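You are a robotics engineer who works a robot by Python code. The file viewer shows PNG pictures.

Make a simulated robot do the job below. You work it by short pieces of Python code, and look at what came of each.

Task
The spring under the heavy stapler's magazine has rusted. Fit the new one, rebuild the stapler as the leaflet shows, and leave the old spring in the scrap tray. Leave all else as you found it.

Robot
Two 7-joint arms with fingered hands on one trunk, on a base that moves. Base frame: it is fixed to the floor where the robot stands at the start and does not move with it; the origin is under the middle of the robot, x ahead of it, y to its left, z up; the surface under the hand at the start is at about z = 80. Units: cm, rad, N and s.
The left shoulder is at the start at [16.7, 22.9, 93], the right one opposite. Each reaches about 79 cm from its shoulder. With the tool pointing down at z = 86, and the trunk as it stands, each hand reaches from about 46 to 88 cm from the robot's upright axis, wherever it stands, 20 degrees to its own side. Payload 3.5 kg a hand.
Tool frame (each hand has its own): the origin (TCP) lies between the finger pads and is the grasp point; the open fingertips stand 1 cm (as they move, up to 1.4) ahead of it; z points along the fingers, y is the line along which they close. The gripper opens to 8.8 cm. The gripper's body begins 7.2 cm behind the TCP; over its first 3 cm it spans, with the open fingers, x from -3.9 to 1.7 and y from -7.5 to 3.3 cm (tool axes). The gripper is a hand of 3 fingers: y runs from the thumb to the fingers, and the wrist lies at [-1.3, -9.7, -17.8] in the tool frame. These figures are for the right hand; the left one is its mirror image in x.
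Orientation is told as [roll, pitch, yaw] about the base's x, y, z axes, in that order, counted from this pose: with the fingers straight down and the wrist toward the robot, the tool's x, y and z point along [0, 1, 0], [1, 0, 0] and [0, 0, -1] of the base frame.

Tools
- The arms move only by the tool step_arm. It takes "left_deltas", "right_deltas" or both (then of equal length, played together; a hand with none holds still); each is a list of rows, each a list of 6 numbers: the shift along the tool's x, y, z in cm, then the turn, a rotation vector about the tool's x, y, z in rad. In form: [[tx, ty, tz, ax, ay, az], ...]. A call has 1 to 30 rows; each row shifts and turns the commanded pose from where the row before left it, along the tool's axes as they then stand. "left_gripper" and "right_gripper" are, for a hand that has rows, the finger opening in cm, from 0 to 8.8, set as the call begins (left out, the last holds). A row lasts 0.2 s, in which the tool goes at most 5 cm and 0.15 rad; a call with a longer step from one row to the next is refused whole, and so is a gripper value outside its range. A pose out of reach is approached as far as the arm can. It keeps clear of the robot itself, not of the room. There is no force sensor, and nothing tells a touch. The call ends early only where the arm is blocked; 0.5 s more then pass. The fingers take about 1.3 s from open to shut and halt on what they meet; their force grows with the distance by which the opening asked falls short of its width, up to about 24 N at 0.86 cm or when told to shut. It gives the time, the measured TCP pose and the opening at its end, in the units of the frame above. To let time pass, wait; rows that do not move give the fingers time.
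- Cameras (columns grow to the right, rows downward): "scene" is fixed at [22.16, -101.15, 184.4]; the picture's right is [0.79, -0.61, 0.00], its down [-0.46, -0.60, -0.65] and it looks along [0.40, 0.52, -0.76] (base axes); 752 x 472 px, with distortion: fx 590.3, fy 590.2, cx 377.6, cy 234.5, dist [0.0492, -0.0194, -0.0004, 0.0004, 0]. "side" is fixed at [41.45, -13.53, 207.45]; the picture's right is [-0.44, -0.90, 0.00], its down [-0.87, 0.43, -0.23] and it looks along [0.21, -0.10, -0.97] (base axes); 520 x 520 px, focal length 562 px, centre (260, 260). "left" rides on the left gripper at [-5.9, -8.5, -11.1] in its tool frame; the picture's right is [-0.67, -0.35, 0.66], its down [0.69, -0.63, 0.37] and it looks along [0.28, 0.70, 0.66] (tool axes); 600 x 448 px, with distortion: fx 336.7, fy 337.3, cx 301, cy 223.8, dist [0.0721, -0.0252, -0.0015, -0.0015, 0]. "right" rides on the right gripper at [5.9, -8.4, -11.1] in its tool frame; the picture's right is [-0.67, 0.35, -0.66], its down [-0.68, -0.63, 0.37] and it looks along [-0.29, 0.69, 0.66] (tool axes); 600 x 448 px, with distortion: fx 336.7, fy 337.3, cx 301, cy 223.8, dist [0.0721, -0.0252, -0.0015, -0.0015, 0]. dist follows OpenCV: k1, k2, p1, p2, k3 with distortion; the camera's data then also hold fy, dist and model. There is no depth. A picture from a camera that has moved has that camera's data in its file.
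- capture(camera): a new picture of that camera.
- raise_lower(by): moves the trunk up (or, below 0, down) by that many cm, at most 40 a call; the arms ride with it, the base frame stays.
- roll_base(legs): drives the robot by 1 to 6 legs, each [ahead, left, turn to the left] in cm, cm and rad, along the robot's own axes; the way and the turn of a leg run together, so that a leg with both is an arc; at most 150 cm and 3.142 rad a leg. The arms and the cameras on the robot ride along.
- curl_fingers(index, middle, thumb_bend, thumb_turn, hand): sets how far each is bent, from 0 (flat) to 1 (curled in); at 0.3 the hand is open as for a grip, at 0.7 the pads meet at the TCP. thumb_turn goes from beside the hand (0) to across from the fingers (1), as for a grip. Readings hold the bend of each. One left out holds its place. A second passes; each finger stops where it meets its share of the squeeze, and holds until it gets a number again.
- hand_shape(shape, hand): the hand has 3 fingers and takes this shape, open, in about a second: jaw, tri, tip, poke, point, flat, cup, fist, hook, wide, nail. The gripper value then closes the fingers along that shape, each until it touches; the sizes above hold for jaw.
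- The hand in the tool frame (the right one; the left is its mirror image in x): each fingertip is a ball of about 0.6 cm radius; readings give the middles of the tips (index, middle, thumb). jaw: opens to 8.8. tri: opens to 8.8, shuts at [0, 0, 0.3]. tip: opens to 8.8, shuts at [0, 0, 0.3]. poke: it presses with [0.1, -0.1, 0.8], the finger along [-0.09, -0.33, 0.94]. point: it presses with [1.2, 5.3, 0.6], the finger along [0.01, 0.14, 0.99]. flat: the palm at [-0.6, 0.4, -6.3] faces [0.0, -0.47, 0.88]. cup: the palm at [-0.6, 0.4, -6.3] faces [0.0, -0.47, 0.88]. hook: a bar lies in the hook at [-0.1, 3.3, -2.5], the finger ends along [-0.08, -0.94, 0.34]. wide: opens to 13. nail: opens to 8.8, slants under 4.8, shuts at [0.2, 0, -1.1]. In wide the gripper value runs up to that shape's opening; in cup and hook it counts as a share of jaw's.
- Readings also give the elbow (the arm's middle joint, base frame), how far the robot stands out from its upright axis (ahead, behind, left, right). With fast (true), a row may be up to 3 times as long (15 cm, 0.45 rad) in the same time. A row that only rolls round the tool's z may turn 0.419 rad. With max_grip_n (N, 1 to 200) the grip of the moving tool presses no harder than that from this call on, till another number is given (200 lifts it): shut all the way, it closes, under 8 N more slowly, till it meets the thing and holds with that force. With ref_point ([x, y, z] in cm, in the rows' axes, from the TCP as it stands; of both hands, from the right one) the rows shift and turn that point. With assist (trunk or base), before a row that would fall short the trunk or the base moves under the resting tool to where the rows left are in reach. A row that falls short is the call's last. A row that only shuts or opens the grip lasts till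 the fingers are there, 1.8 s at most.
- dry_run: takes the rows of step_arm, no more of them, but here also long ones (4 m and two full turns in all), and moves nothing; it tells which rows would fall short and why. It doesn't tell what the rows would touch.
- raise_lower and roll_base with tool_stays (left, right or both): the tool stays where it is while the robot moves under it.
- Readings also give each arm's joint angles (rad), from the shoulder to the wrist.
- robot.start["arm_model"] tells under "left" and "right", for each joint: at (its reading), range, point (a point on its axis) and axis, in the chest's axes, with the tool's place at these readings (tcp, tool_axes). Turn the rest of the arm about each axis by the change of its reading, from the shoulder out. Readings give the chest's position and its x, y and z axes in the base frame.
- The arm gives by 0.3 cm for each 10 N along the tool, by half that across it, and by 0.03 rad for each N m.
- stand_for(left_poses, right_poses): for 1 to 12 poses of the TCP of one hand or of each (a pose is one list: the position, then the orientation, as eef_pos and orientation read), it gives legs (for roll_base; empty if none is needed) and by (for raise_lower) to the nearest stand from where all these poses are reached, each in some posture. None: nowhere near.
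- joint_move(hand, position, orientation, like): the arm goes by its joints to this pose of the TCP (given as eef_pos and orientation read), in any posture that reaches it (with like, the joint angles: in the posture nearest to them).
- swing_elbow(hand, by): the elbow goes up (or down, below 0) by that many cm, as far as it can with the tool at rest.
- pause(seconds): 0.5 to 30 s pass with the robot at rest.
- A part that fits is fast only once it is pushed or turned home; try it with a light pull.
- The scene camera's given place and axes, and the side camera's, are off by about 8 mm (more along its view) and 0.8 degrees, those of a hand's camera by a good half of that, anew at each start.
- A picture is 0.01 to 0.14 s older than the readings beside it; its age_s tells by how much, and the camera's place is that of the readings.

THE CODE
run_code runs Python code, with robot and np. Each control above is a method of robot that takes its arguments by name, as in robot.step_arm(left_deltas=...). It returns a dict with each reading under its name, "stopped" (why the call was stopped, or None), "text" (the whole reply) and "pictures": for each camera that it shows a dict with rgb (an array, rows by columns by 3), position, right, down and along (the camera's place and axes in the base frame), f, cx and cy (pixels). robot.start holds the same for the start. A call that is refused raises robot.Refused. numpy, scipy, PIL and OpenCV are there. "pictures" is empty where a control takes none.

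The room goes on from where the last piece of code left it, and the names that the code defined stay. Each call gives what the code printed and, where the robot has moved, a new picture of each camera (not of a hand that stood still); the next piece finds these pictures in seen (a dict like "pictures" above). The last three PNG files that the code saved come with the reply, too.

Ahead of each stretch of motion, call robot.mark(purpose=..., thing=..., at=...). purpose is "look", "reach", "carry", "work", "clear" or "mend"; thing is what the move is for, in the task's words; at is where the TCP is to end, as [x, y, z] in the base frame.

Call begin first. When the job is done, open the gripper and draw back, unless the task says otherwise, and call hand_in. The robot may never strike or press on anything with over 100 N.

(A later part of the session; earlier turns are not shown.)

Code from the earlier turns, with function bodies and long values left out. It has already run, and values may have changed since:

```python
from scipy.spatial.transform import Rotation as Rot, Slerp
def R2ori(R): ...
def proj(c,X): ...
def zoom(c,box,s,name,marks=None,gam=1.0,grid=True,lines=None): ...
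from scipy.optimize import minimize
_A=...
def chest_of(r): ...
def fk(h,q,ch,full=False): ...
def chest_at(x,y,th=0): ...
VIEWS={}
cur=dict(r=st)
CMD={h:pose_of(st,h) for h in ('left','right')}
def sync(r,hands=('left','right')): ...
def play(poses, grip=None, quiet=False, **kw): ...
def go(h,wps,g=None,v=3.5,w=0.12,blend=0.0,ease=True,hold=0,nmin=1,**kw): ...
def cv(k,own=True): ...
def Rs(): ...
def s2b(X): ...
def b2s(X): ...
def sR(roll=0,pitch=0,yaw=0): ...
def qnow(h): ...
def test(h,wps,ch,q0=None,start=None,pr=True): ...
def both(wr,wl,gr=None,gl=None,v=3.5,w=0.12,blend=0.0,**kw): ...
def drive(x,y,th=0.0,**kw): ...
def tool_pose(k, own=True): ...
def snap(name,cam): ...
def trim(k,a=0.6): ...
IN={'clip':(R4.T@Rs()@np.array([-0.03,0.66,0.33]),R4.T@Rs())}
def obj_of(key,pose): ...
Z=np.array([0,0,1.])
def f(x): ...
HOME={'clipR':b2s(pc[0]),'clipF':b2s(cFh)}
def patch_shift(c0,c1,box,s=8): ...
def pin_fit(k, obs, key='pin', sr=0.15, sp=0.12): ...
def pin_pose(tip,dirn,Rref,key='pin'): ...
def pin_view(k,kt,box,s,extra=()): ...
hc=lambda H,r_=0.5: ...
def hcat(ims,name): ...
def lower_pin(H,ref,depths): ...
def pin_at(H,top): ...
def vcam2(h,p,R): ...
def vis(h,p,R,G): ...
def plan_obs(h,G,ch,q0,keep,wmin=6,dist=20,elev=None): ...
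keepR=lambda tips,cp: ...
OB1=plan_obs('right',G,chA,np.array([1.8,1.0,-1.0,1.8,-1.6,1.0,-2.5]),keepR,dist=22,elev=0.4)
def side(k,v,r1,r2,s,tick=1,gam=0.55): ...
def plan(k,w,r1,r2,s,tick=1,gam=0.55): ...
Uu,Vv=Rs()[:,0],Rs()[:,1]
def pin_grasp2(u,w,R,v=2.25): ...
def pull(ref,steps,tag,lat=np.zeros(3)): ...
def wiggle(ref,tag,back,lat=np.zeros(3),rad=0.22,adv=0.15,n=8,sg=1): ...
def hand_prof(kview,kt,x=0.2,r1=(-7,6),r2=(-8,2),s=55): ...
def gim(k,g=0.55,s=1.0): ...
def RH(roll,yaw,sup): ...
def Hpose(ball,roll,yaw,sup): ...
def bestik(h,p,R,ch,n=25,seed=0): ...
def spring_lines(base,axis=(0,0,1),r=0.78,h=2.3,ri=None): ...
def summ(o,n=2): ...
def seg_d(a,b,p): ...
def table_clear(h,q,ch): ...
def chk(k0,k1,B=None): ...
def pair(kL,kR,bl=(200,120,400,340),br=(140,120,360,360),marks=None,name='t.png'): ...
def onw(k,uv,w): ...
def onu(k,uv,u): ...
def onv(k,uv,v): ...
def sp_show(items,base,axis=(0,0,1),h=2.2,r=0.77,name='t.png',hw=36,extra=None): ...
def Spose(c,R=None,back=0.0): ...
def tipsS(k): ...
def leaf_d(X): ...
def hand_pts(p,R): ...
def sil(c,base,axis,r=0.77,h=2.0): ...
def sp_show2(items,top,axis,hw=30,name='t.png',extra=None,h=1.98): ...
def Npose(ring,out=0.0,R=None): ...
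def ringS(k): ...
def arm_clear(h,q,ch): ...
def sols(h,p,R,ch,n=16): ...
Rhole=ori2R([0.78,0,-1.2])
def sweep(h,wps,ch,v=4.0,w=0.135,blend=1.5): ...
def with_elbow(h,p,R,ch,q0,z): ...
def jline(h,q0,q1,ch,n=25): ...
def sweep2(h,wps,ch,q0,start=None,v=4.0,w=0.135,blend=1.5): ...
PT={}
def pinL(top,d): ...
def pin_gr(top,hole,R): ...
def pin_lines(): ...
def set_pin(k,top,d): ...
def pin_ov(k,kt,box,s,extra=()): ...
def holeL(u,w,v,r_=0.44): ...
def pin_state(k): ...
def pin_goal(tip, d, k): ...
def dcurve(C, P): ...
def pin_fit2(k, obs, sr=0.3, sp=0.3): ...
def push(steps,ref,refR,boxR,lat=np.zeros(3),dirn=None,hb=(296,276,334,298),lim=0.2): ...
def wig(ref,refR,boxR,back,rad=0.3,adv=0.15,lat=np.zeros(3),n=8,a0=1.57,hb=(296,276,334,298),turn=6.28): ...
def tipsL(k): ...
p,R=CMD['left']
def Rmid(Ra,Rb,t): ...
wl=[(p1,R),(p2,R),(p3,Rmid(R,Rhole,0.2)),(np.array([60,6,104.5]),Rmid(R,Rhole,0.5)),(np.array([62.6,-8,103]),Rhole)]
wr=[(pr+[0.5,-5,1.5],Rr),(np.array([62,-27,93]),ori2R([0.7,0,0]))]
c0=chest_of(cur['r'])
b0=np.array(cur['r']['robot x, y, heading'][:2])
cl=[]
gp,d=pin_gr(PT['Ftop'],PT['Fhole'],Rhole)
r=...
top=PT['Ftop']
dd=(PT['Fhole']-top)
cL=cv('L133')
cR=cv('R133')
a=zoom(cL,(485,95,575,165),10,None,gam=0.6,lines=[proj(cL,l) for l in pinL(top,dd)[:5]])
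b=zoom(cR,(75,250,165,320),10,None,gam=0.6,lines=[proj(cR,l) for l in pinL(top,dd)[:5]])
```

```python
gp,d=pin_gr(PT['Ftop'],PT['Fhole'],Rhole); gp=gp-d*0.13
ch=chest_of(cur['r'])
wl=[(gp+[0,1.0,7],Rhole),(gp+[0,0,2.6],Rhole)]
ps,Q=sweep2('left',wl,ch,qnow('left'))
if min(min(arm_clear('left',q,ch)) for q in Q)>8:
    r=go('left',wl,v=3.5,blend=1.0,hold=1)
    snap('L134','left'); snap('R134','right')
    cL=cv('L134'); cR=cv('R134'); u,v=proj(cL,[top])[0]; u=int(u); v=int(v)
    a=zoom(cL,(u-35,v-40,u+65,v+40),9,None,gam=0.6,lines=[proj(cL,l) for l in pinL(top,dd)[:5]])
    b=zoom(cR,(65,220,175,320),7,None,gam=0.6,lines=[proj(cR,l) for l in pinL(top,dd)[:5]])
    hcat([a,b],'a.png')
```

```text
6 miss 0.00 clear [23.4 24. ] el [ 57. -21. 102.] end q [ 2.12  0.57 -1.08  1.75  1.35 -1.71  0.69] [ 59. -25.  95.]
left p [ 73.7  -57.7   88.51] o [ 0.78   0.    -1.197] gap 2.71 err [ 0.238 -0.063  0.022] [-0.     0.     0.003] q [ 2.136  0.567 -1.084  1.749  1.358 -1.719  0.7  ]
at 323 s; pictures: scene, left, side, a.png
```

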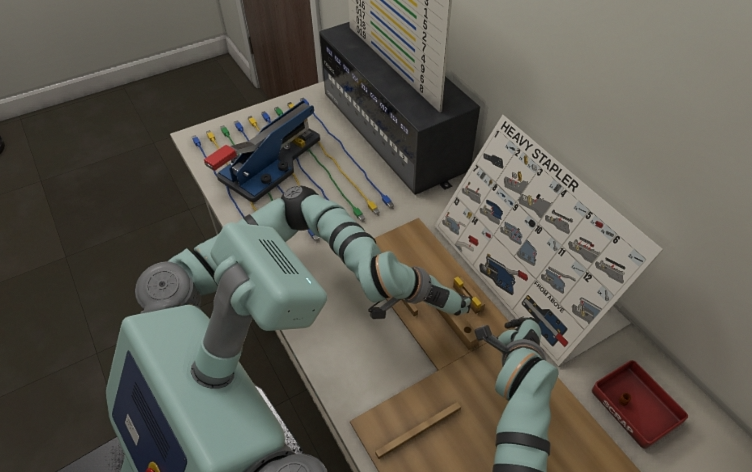

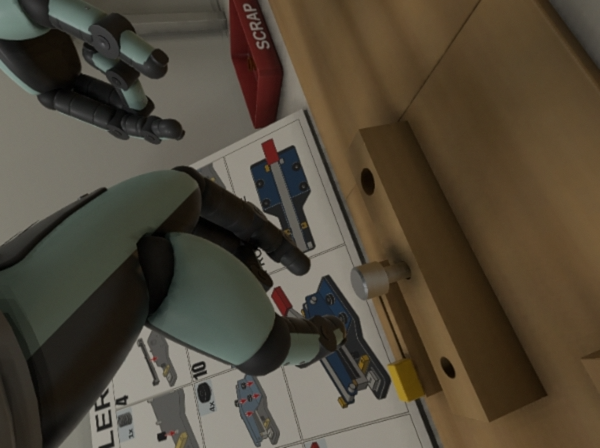

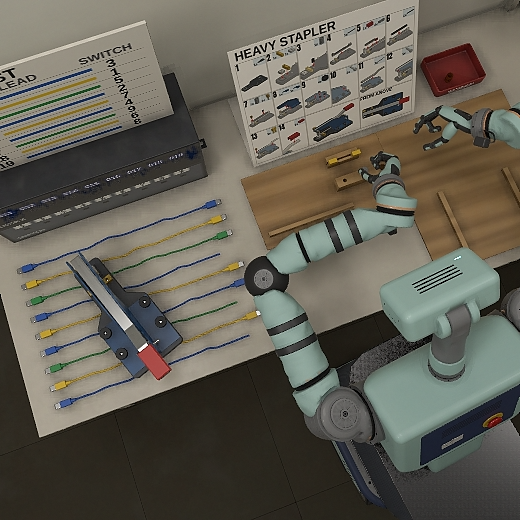

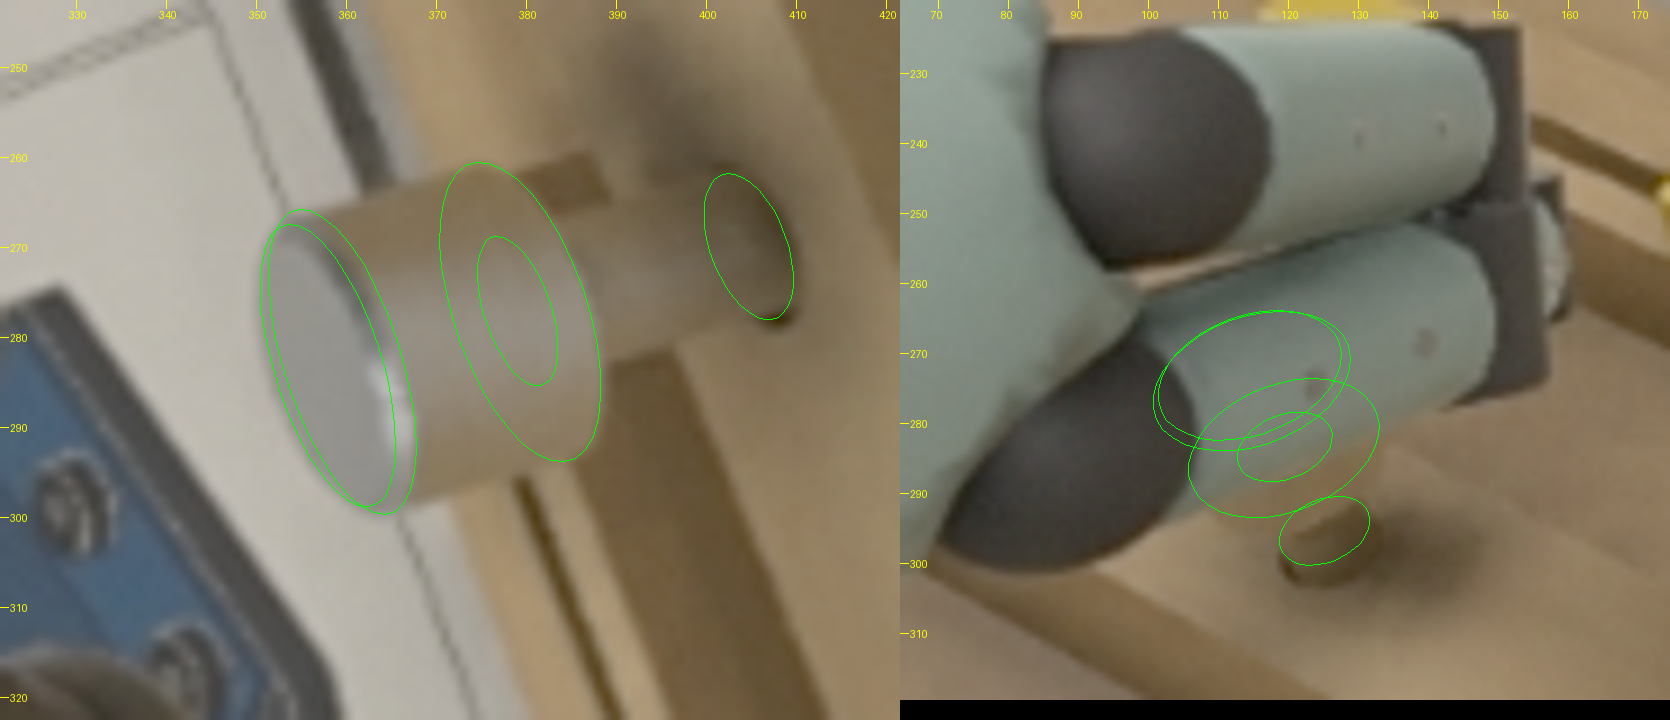

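```python
pt,Rt=tool_pose('L134'); e=pt-CMD['left'][0]; print(pt,e)
r=go('left',[(gp-0.7*e,Rhole)],v=1.0,hold=1)
snap('L135','left'); pt,Rt=tool_pose('L135'); print('off',pt-gp, Rt.T@(top+d*0.42-pt))
cL=cv('L135'); u,v=proj(cL,[top])[0]; u=int(u); v=int(v)
a=zoom(cL,(u-45,v-50,u+75,v+60),8,'a.png',gam=0.6,lines=[proj(cL,l) for l in pinL(top,dd)[:5]])
```

```text
[ 73.687 -57.77   88.47 ] [ 0.226 -0.133 -0.019]
left p [ 73.43 -57.53  85.91] o [ 0.78   0.002 -1.197] gap 2.71 err [0.126 0.014 0.009] [0.002 0.001 0.003] q [ 2.087  0.565 -1.108  1.784  1.299 -1.703  0.723]
off [-0.051  0.063 -0.013] [ 0.027 -0.002  0.278]
at 324 s; pictures: scene, left, side, a.png
```

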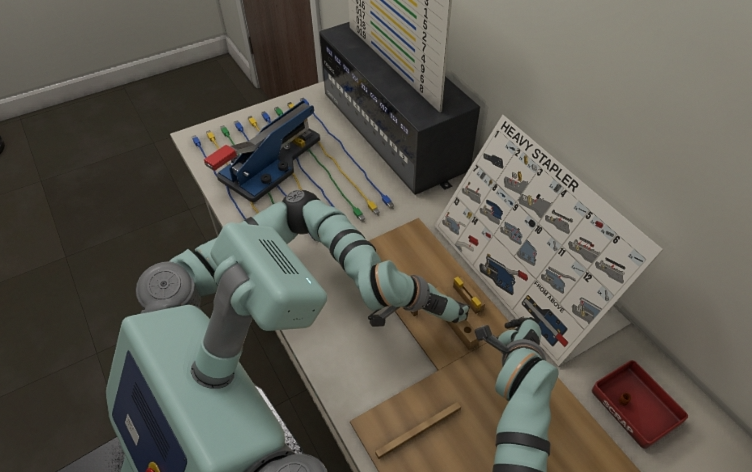

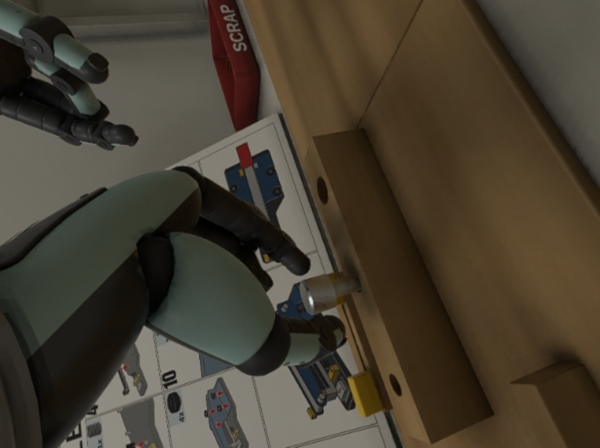

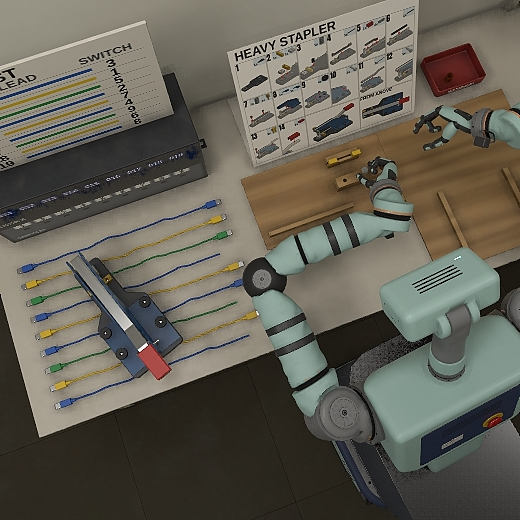

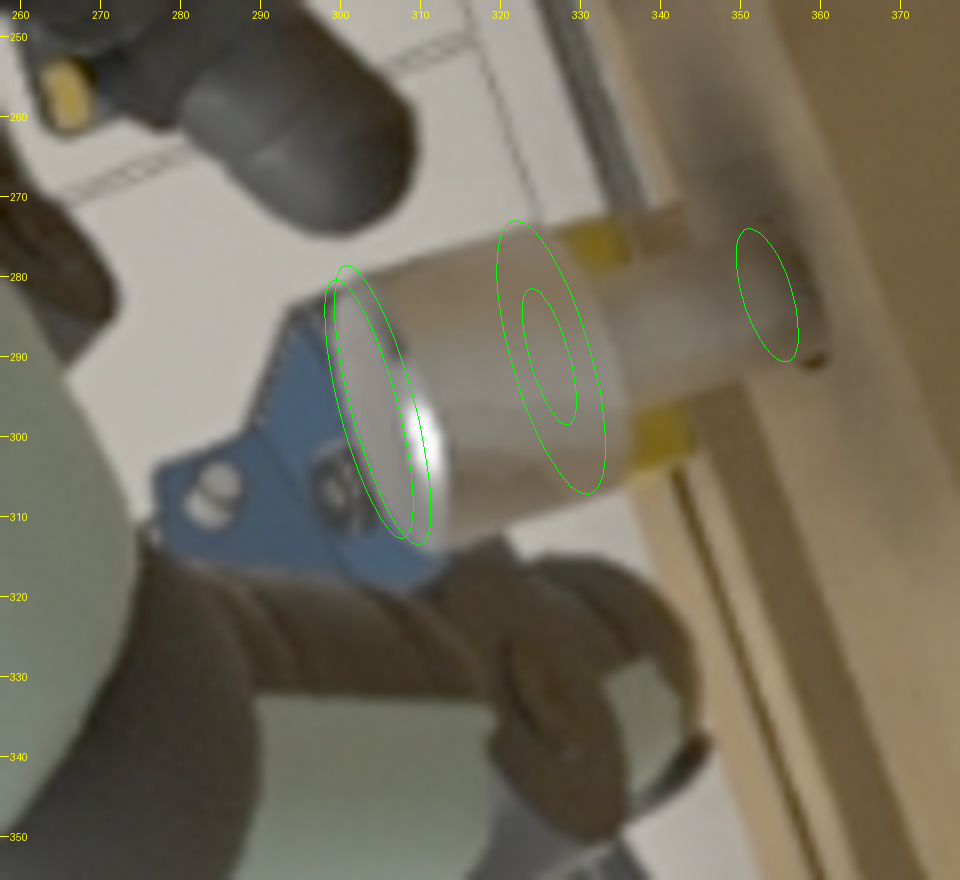

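```python
p,R=CMD['left']
r=play({'left':[(p-Z*0.12,R)]*6},{'left':0},max_grip_n=11)
snap('L136','left'); print(r['left_fingertips'])
top2=top-Z*0.08
set_pin('L136',top2,d); print(IN['pin'])
cL=cv('L136'); u,v=proj(cL,[top])[0]; u=int(u); v=int(v)
a=zoom(cL,(u-45,v-50,u+75,v+60),8,'a.png',gam=0.6,lines=[proj(cL,l) for l in pinL(top2,dd)[:5]])
```

```text
left p [ 73.43 -57.61  85.93] o [ 0.78   0.    -1.197] gap 1.19 err [ 0.126 -0.066  0.149] [-0.     0.     0.003] q [ 2.086  0.567 -1.11   1.787  1.297 -1.705  0.726]
[[0.01, 1.03, 0.29], [0.66, -0.3, -4.45], [0.01, -1.15, 0.17]]
(array([-0.479, -0.056,  0.808]), array([[ 0.716, -0.012, -0.698],
       [-0.   ,  1.   , -0.017],
       [ 0.698,  0.012,  0.716]]))
at 326 s; pictures: scene, left, side, a.png
```

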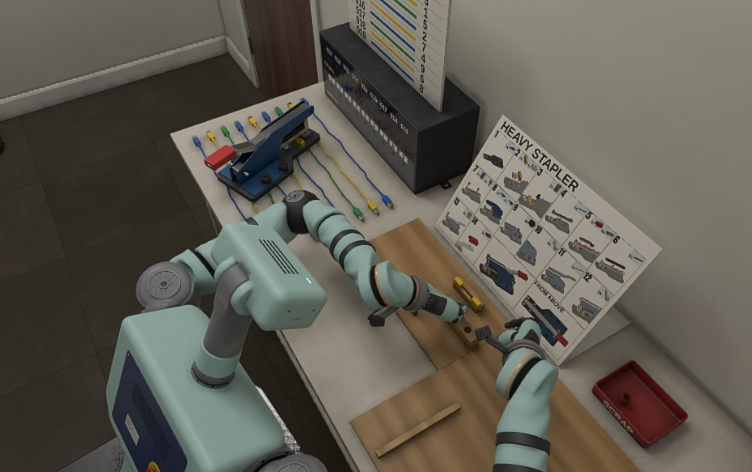

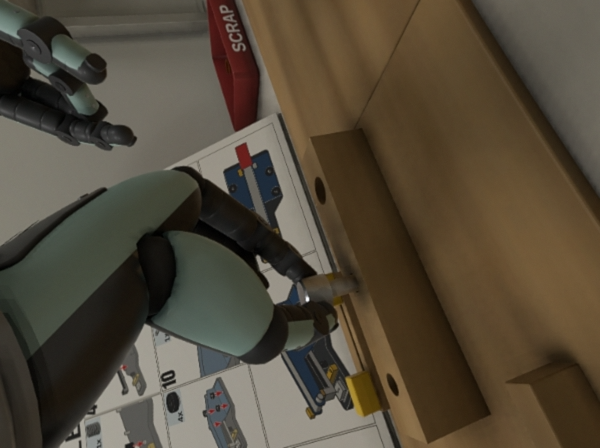

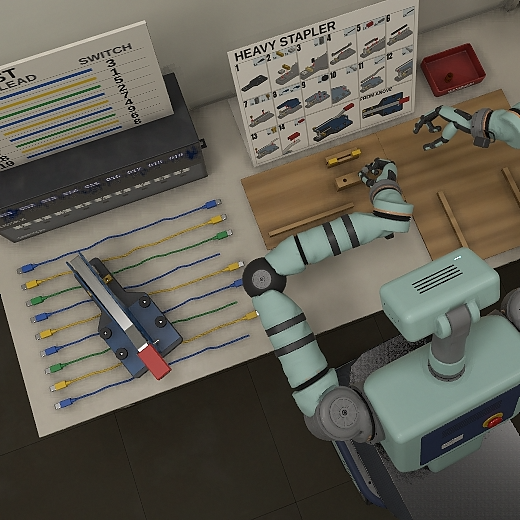

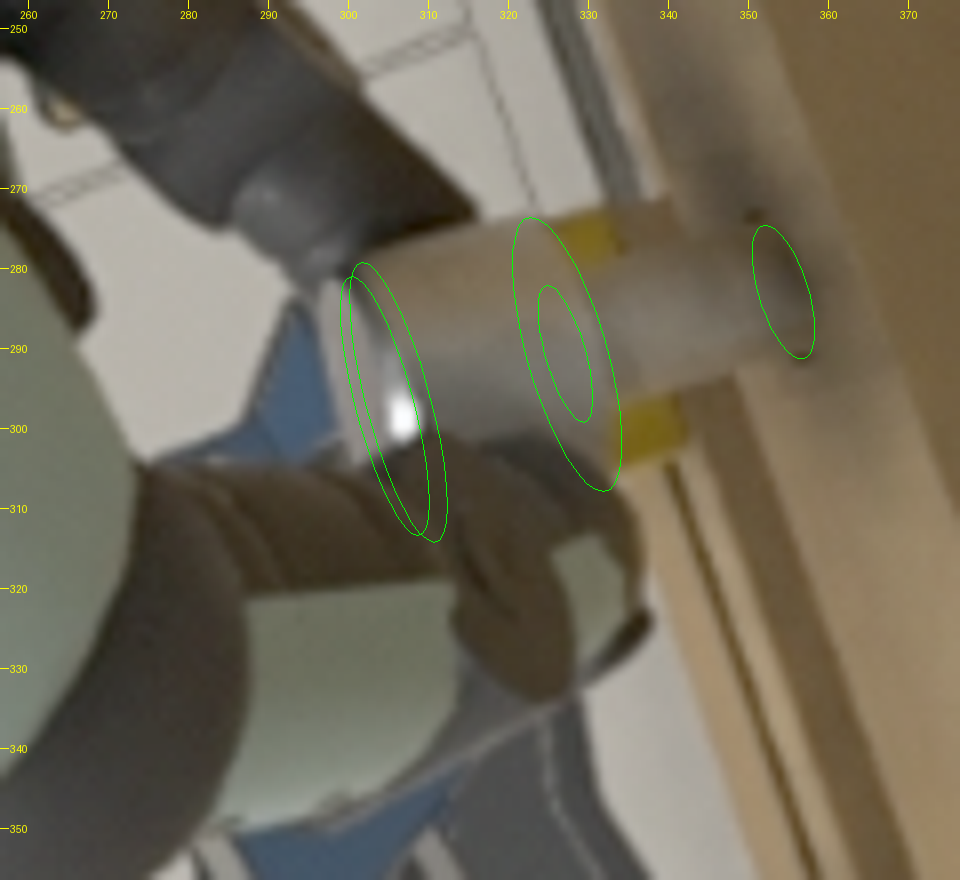

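```python
robot.mark(purpose="carry", thing="front pin", at=[73.4,-57.6,90.4])
p,R=CMD['left']
r=go('left',[(p+Z*0.9+[0.03,-0.02,0],R),(p+Z*4.6+[0.0,-0.05,0],R)],v=0.9,hold=1)
snap('L137','left'); snap('R137','right')
print(patch_shift(VIEWS['L136'],VIEWS['L137'],(296,276,334,298)))
t,M=IN['pin']; IN['pin']=(t-M[:,2]*0.12,M)
u,v=proj(cv('R137'),[obj_of('pin',tool_pose('L137'))[0]])[0]; u=int(u); v=int(v)
hcat([pin_ov('L137','L137',(285,245,425,325),7),pin_ov('R137','L137',(u-50,v-40,u+60,v+70),7)],'a.png')
```

```text
left p [ 73.38 -57.64  90.46] o [ 0.78   0.    -1.197] gap 1.19 err [ 0.076 -0.046  0.079] [-0.     0.     0.003] q [ 2.171  0.572 -1.061  1.733  1.407 -1.74   0.688]
[-0.    0.26  0.72]
at 328 s; pictures: scene, left, side, a.png
```

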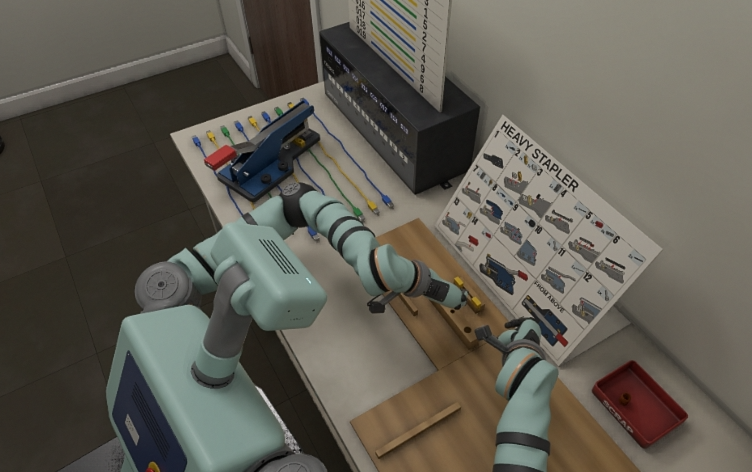

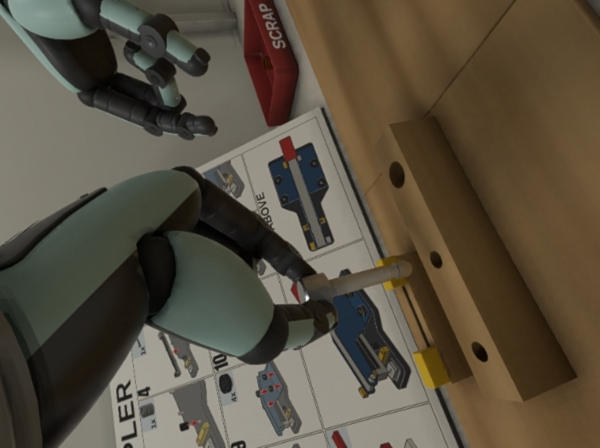

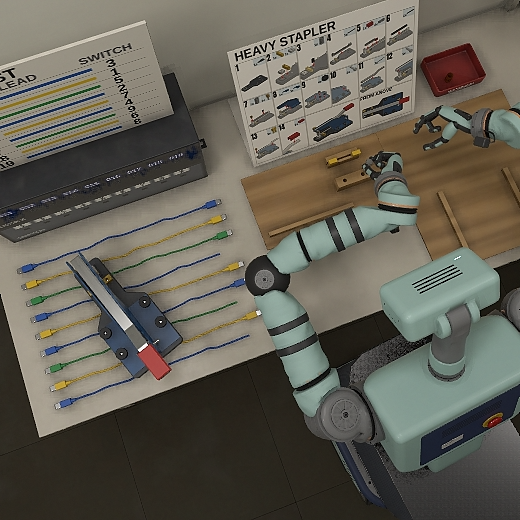

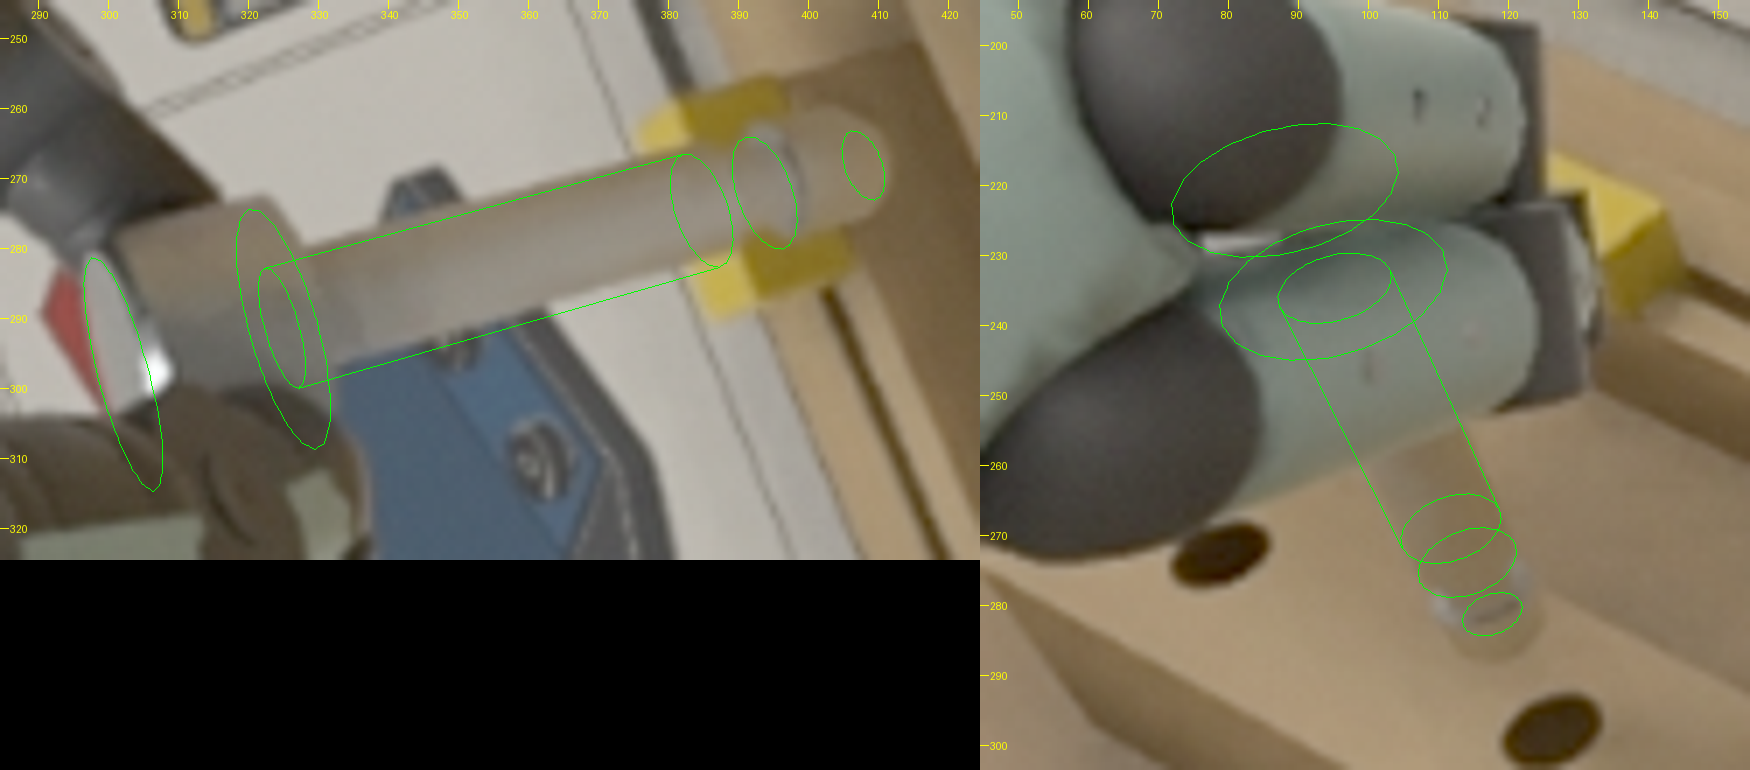

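```python
print(OB1, R2ori(OB1[1]))
print(HOME)
```

```text
(array([70.561, -3.162, 88.928]), array([[-0.5  ,  0.823, -0.269],
       [ 0.563,  0.545,  0.621],
       [ 0.658,  0.159, -0.736]])) [ 0.73  -0.16   0.585]
{'clipR': array([-8.889, -1.665,  4.792]), 'clipF': array([14.716, -1.758,  9.209]), 'pinF': array([14.7 ,  1.5 ,  7.42]), 'pinR': array([-8.93,  1.6 ,  3.07])}
at 328 s; pictures: none, as the robot has not moved
```

```python
Rpin=sR(-0.8,0,0)
A_=(13,-5); chA=chest_at(*A_)
pE,RE=pin_pose(s2b((14.7,2.6,7.42)),-Vv,Rpin); pH,_=pin_pose(s2b((14.7,-2.9,7.42)),-Vv,Rpin)
print(pE,R2ori(RE),pH)
b=np.array(cur['r']['robot x, y, heading'][:2]); off=np.r_[np.array(A_)-b,0]
pT=np.array([73.2,-51,103.])
q=test('left',[(pT,Rhole)],chest_of(cur['r']))
wl=[(np.array([76,8,104.]),Rmid(Rhole,RE,0.5)),(pE+Vv*3+Z*6,RE),(pE,RE),(pH,RE)]
ps,Q=sweep2('left',wl,chA,q,start=(pT+off,Rhole))
for i in range(0,len(ps),2): 
    po,Ro=obj_of('pin',ps[i]); print(i,ps[i][0].round(1),b2s(po+Ro[:,2]*4.45).round(1),fk('left',Q[i],chA,True)[3][3].round(0),Q[i].round(2))
G=s2b(np.array([[14.7,-1.8,7.42],[14.7,1.6,7.42],[14.7,5,7.42],[14.7,-3,7.42],[16,0,8]]))
keep=lambda tips,cp: np.sum(np.maximum(0,tips[:,1]+5)**2)+np.sum(np.maximum(0,tips[:,0]-20)**2)
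for el in (0.7,0.9,1.1):
    o=plan_obs('right',G,chA,qnow('right'),keep,wmin=5,dist=15,elev=el); print(o[0].round(1),R2ori(o[1]).round(2))
```

```text
[80.136 16.801 89.715] [-0.799 -0.     0.256] [81.44  11.458 89.715]
   left [ 73.2 -51.  103. ] q [ 2.33  0.75 -0.92  1.66  1.72 -1.83  0.52] el [ 57. -21. 103.] miss 0.00
20 miss 0.00 clear [19.2 17.7] el [ 58.  23. 103.] end q [ 1.65  1.38 -0.77  1.85  1.6  -1.11  1.81] [49. 42. 93.]
0 [ 74.7  -6.6 103.1] [  3.9 -13.7  15.7] [ 58.  23. 103.] [ 2.31  0.78 -0.91  1.67  1.72 -1.82  0.56]
2 [ 75.   -2.6 103.3] [  4.6 -10.8  16.1] [ 57.  27. 102.] [ 2.26  0.9  -0.87  1.71  1.78 -1.79  0.73]
4 [ 75.4   1.5 103.6] [ 5.4 -7.9 16.8] [ 56.  31. 102.] [ 2.21  1.03 -0.82  1.74  1.83 -1.75  0.88]
6 [ 75.8   5.5 103.8] [ 6.4 -5.  17.5] [ 54.  34. 101.] [ 2.16  1.15 -0.78  1.74  1.88 -1.7   1.02]
8 [ 76.4   9.1 103. ] [ 7.8 -2.5 17.5] [ 52.  37. 100.] [ 2.07  1.26 -0.74  1.76  1.91 -1.62  1.15]
10 [ 77.2  12.2 101. ] [ 9.5 -0.4 16.4] [50. 40. 98.] [ 1.96  1.36 -0.71  1.77  1.91 -1.5   1.28]
12 [78.1 15.2 98.9] [11.4  1.8 15.2] [48. 42. 97.] [ 1.83  1.46 -0.69  1.78  1.92 -1.37  1.39]
14 [79.  18.  96.5] [13.5  4.  13.8] [45. 44. 96.] [ 1.7   1.55 -0.67  1.79  1.92 -1.22  1.51]
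16 [79.9 17.4 92.5] [14.6  3.2 10.2] [45. 44. 95.] [ 1.6   1.55 -0.7   1.83  1.82 -1.08  1.62]
18 [81.2 12.6 89.7] [14.7 -1.8  7.4] [48. 42. 93.] [ 1.63  1.41 -0.76  1.86  1.62 -1.09  1.78]
tcp [14.3 -5.3  5.4] ori [ 0.69  0.01 -0.01] cam [ 6.2 -7.7 17.1] vis 61.0 q [ 2.17  0.75 -1.34  1.31 -1.74  0.88 -2.27] el [ 60. -33.  98.] 0.8
[82.8  3.9 87.5] [0.69 0.01 0.23]
tcp [14.3 -5.8  6.1] ori [ 0.66  0.17 -0.15] cam [ 7.9 -6.9 19. ] vis 44.0 q [ 2.25  0.71 -1.39  1.23 -1.73  1.06 -2.17] el [ 59. -32. 100.] 0.9
[82.9  3.5 88.1] [0.66 0.17 0.08]
tcp [15.2 -6.   7.4] ori [ 0.56  0.18 -0.26] cam [ 9.2 -5.4 20.5] vis 15.0 q [ 2.34  0.65 -1.45  1.13 -1.78  1.18 -2.16] el [ 59. -29. 102.] 1.2
[83.8  3.5 89.5] [ 0.56  0.18 -0.02]
at 328 s; pictures: none, as the robot has not moved
```

```python
def plan_axis(q0,ch,dist=18,wq=0.5):
    h='right'; rg=_A[h]['rg']; G=s2b(np.array([[14.7,-1.8,7.42],[14.7,-1.8,9],[16,-1.8,7.42],[13.4,-1.8,7.42],[14.7,-1.8,6]]))
    def f(q):
        p,R,axs,pts_=fk(h,q,ch,True); s,uv,cp=vis(h,p,R,G)
        tips=b2s(np.array([[0,3,0.9],[0,-3,0.9],[0,5,-5],[0,-5,-6],[-4,3,-8],[-4,-7.5,-10],[2,3,-8]])@R.T+p)
        pen=np.sum(np.maximum(0,15-s)**2)*0.02+np.sum(np.maximum(0,3.5-tips[:,2])**2)+np.sum(np.maximum(0,tips[:,1]+4.5)**2)+np.sum(np.maximum(0,tips[:,0]-21.5)**2)
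        pen+=200*np.sum(np.maximum(0,q-(rg[:,1]-0.15))**2+np.maximum(0,rg[:,0]+0.15-q)**2)+0.3*max(0,89-pts_[3][2])**2+0.5*max(0,89-pts_[5][2])**2
        return pen+5*((cp[0]-14.7)**2+(cp[2]-7.42)**2)+0.05*(cp[1]+dist)**2+wq*np.sum((q-qnow(h))**2)
    r=minimize(f,q0,method='BFGS'); r=minimize(f,r.x,method='Nelder-Mead',options=dict(maxiter=1500)); p,R=fk(h,r.x,ch)
    s,uv,cp=vis(h,p,R,G); P=fk(h,r.x,ch,True)[3]
    print('tcp',b2s(p).round(1),'ori',R2ori(Rs().T@R).round(2),'cam',cp.round(1),'vis',s.min().round(0),uv[0].round(0),'q',r.x.round(2),'el',P[3].round(0),'wr',P[5].round(0),round(r.fun,1))
    return r.fun,p,R,r.x
import time; t0=time.time(); rs=np.random.RandomState(1); OUT=[]
for i in range(6):
    OUT.append(plan_axis(qnow('right')+(0 if i==0 else rs.randn(7)*0.6),chA))
    if time.time()-t0>60: break
print(_A['right']['rg'])
```

```text
tcp [19.2 -7.3 15.4] ori [-1.62 -0.27  2.2 ] cam [ 14.7 -18.5   7.4] vis 15.0 [192.  44.] q [ 2.04  0.7  -1.31  0.97 -2.6  -0.92 -2.86] el [ 60. -33.  94.] wr [ 84. -17.  95.] 3.6
tcp [ 7.1 -6.9 11.3] ori [-2.51  0.69  2.28] cam [ 14.7 -18.6   7.4] vis 76.0 [114. 122.] q [ 1.85  0.74 -1.19  1.09 -0.41  1.51 -1.56] el [ 60. -36.  89.] wr [ 83. -18.  89.] 2.0
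tcp [19.2 -7.3 15.4] ori [-1.62 -0.27  2.2 ] cam [ 14.7 -18.5   7.4] vis 15.0 [192.  44.] q [ 2.04  0.7  -1.31  0.97 -2.6  -0.92 -2.86] el [ 60. -33.  94.] wr [ 84. -17.  95.] 3.6
tcp [ 7.1 -6.9 11.3] ori [-2.51  0.69  2.28] cam [ 14.7 -18.6   7.4] vis 76.0 [114. 122.] q [ 1.85  0.74 -1.19  1.09 -0.41  1.51 -1.56] el [ 60. -36.  89.] wr [ 83. -18.  89.] 2.0
tcp [ 7.1 -6.9 11.3] ori [-2.51  0.69  2.28] cam [ 14.7 -18.6   7.4] vis 76.0 [114. 122.] q [ 1.85  0.74 -1.19  1.09 -0.41  1.51 -1.56] el [ 60. -36.  89.] wr [ 83. -18.  89.] 2.0
tcp [ 17.2 -13.8   4.7] ori [-0.56 -0.28 -0.49] cam [13.6 -0.3  8.2] vis 13.0 [220. 168.] q [ 2.41 -0.05 -2.02  0.25 -2.38  1.85 -2.83] el [ 54. -10.  96.] wr [77.  8. 99.] 29.6
[[-1.152  2.967]
 [-0.401  2.566]
 [-2.566  2.566]
 [ 0.035  2.513]
 [-2.862  2.862]
 [-2.862  2.862]
 [-3.002  3.002]]
at 328 s; pictures: none, as the robot has not moved
```

```python
robot.mark(purpose="carry", thing="front pin", at=[float(x) for x in pH])
r=go('left',[(pT,Rhole)],v=3.5)
c0=chest_of(cur['r']); b0=np.array(cur['r']['robot x, y, heading'][:2]); cl=[]
for t in np.linspace(0,1,16):
    d_=np.r_[(np.array(A_)-b0)*t,0]; cl.append(min(arm_clear('left',qnow('left'),(c0[0]+d_,c0[1]))))
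print(np.round(cl,1), r['left_elbow'])
if min(cl)>8.3:
    r=drive(*A_)
    snap('L138','left'); snap('R138','right'); trim('L138',1); trim('R138',1)
    print(patch_shift(VIEWS['L137'],VIEWS['L138'],(296,276,334,298)))
```

```text
left p [ 73.35 -50.93 103.24] o [ 0.781  0.001 -1.2  ] gap 1.19 err [0.15 0.07 0.24] [ 0.001 -0.001 -0.   ] q [ 2.347  0.75  -0.918  1.651  1.733 -1.841  0.525]
[23.5 20.8 18.2 15.6 13.2 11.   9.1  7.8  7.5  7.2  7.8  9.3 11.3 13.6 16.1 17.5] [56.49, -20.83, 103.76]
at 330 s; pictures: scene, left, side
```

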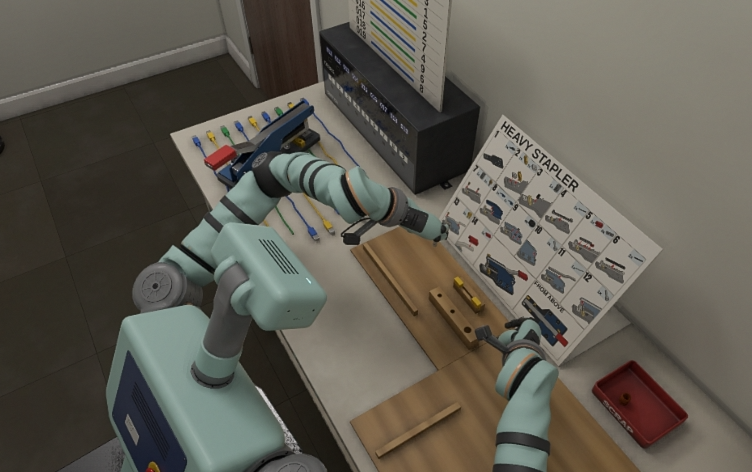

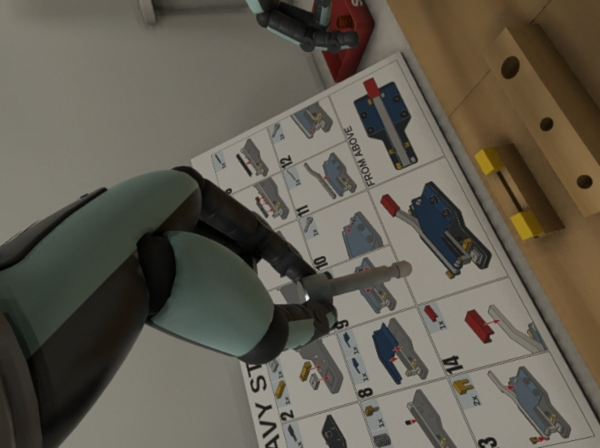

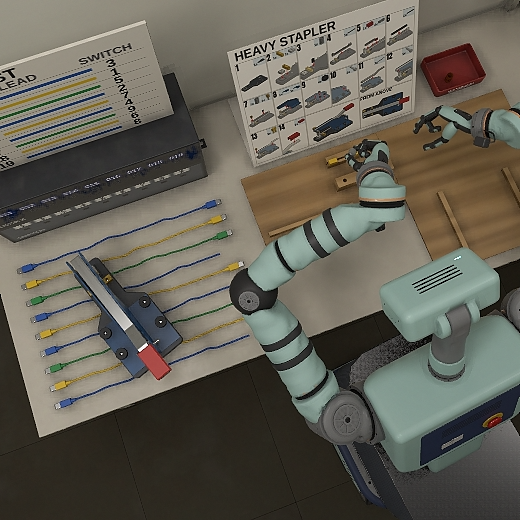

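```python
def clr(pts):
    out=[]
    for a,b in zip(pts[:-1],pts[1:]):
        for t in np.linspace(0,1,10):
            d_=np.r_[np.array(a)+(np.array(b)-np.array(a))*t-b0,0]; out.append(min(arm_clear('left',qnow('left'),(c0[0]+d_,c0[1]))))
    return np.round(out,1)
best=None
for via in [(8,-20),(7,-20),(6,-20),(6,-18),(5,-19)]:
    c=clr([b0,via,A_]); print(via,c.min())
    if best is None and c.min()>=8.8: best=via
if best:
    th=cur['r']['robot x, y, heading'][2]; Rz=Rot.from_euler('z',-th)
    l1=Rz.apply(np.r_[np.array(best)-b0,0]); l2=Rz.apply(np.r_[np.array(A_)-np.array(best),0])
    r=robot.roll_base(legs=[[float(l1[0]),float(l1[1]),0.0],[float(l2[0]),float(l2[1]),0.0]]); sync(r); cur['r']=r
    print(r['robot x, y, heading'],r['stopped'])
    snap('L138','left'); snap('R138','right'); trim('L138',1); trim('R138',1)
    print(patch_shift(VIEWS['L137'],VIEWS['L138'],(296,276,334,298)))
```

```text
(8, -20) 8.7
(7, -20) 9.1
(6, -20) 9.4
(6, -18) 9.3
(5, -19) 9.7
[13.47, -4.85, -0.004] None
trim left [-0.03  0.01 -0.13] [-0.6  1.   1.1]
trim right [ 0.01 -0.04 -0.01] [ 0.7  0.2 -0.1]
[ 1.12 -1.1   0.57]
at 333 s; pictures: scene, right, left, side
```

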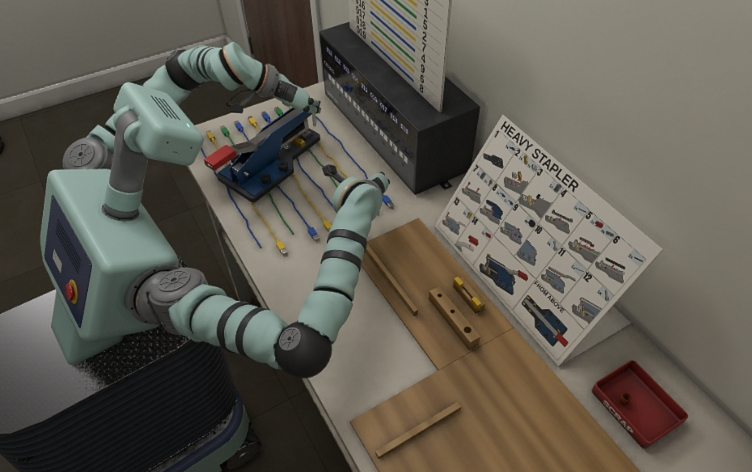

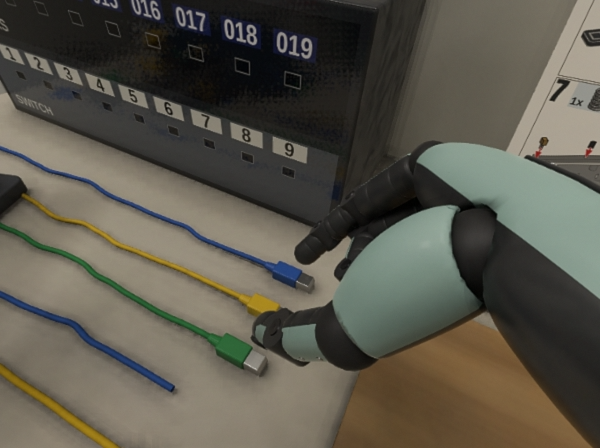

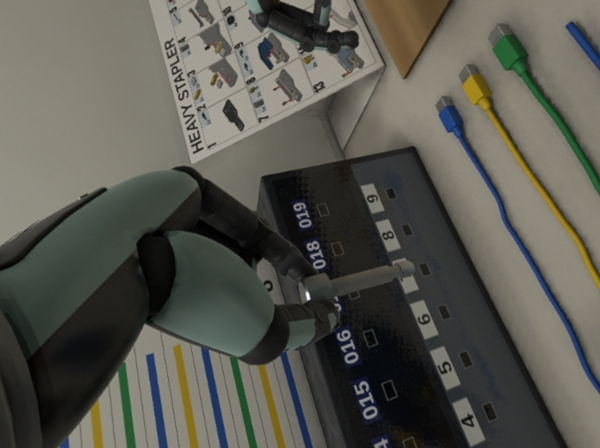

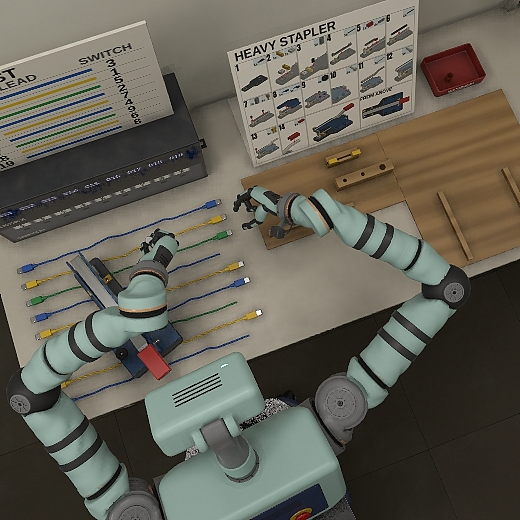

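```python
ch=chest_of(cur['r'])
pE,RE=pin_pose(s2b((14.7,3.2,7.42)),-Vv,Rpin)
wl=[(np.array([76,8,104.]),Rmid(Rhole,RE,0.5)),(pE+Vv*2.5+Z*5,RE),(pE,RE)]
ps,Q=sweep2('left',wl,ch,qnow('left'))
OB2=(s2b((14.2,-5.7,5.9)),sR(0.68,0.08,-0.06))
wr=[(OB2[0]-Vv*5+Z*2.5-Uu*1.0,OB2[1]),OB2]
ps2,Q2=sweep2('right',wr,ch,qnow('right'))
r=both(wr,wl,v=4.0,w=0.135,blend=1.2)
r=play({'left':[CMD['left']],'right':[CMD['right']]},quiet=True) if False else r
snap('L139','left'); snap('R139','right')
print(pin_state('L139'))
```

```text
18 miss 0.00 clear [19.2 17.8] el [ 58.  23. 103.] end q [ 1.54  1.57 -0.71  1.88  1.75 -1.    1.63] [45. 45. 94.]
10 miss 0.00 clear [31.5 20.6] el [ 60. -33.  98.] end q [ 2.18  0.75 -1.3   1.3  -1.78  1.   -2.24] [ 60. -33.  98.]
right p [82.88  3.59 87.98] o [0.677 0.082 0.179] gap 2.7 err [0.069 0.026 0.006] [-0.003  0.001 -0.   ] q [ 2.162  0.75  -1.278  1.314 -1.815  1.023 -2.238]
left p [80.02 17.4  89.73] o [-0.796  0.001  0.254] gap 1.15 err [0.026 0.016 0.015] [ 0.002  0.002 -0.002] q [ 1.52   1.56  -0.681  1.888  1.745 -1.018  1.642]
(array([14.717,  3.175,  7.419]), array([-0.001, -1.   , -0.002]))
at 338 s; pictures: scene, right, left, side
```

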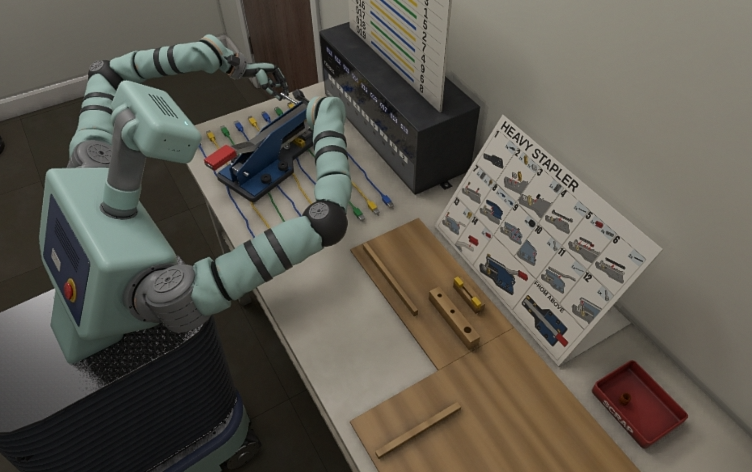

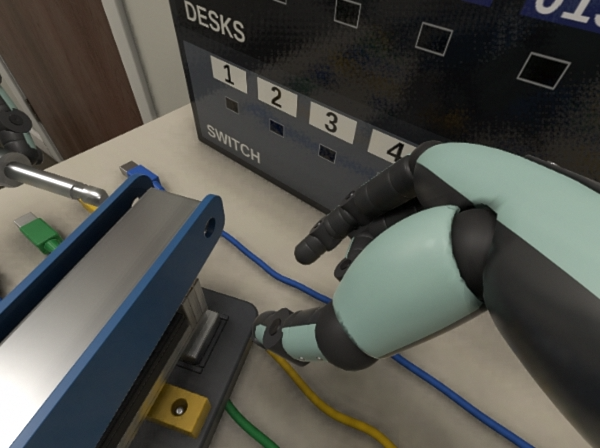

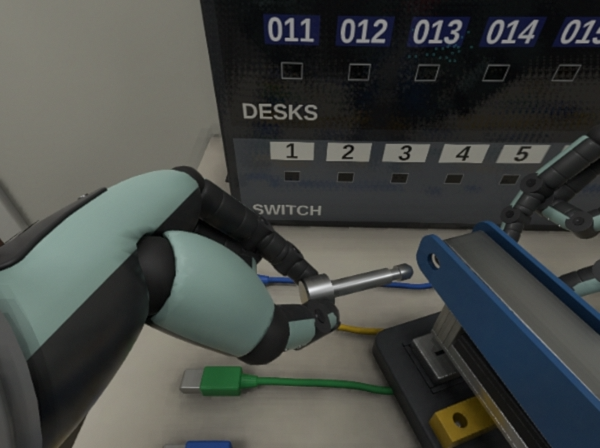

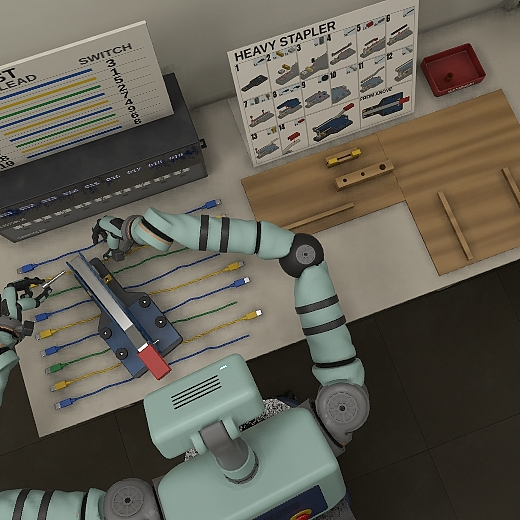

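```python
ex=[holeL(14.7,7.42,1.65),holeL(14.7,7.42,1.35)]
exR=[holeL(14.7,7.42,-1.77),holeL(14.7,7.42,1.35)]
a=pin_ov('L139','L139',(290,215,500,320),9,ex); a.save('a.png')
b=pin_ov('R139','L139',(0,140,240,260),8,exR); b.save('b.png')
hcat([zoom(cv('L139'),(380,225,470,295),10,None,gam=0.55),zoom(cv('R139'),(120,165,240,250),8,None,gam=0.5)],'c.png')
```

```text
at 338 s; pictures: a.png, b.png, c.png
```

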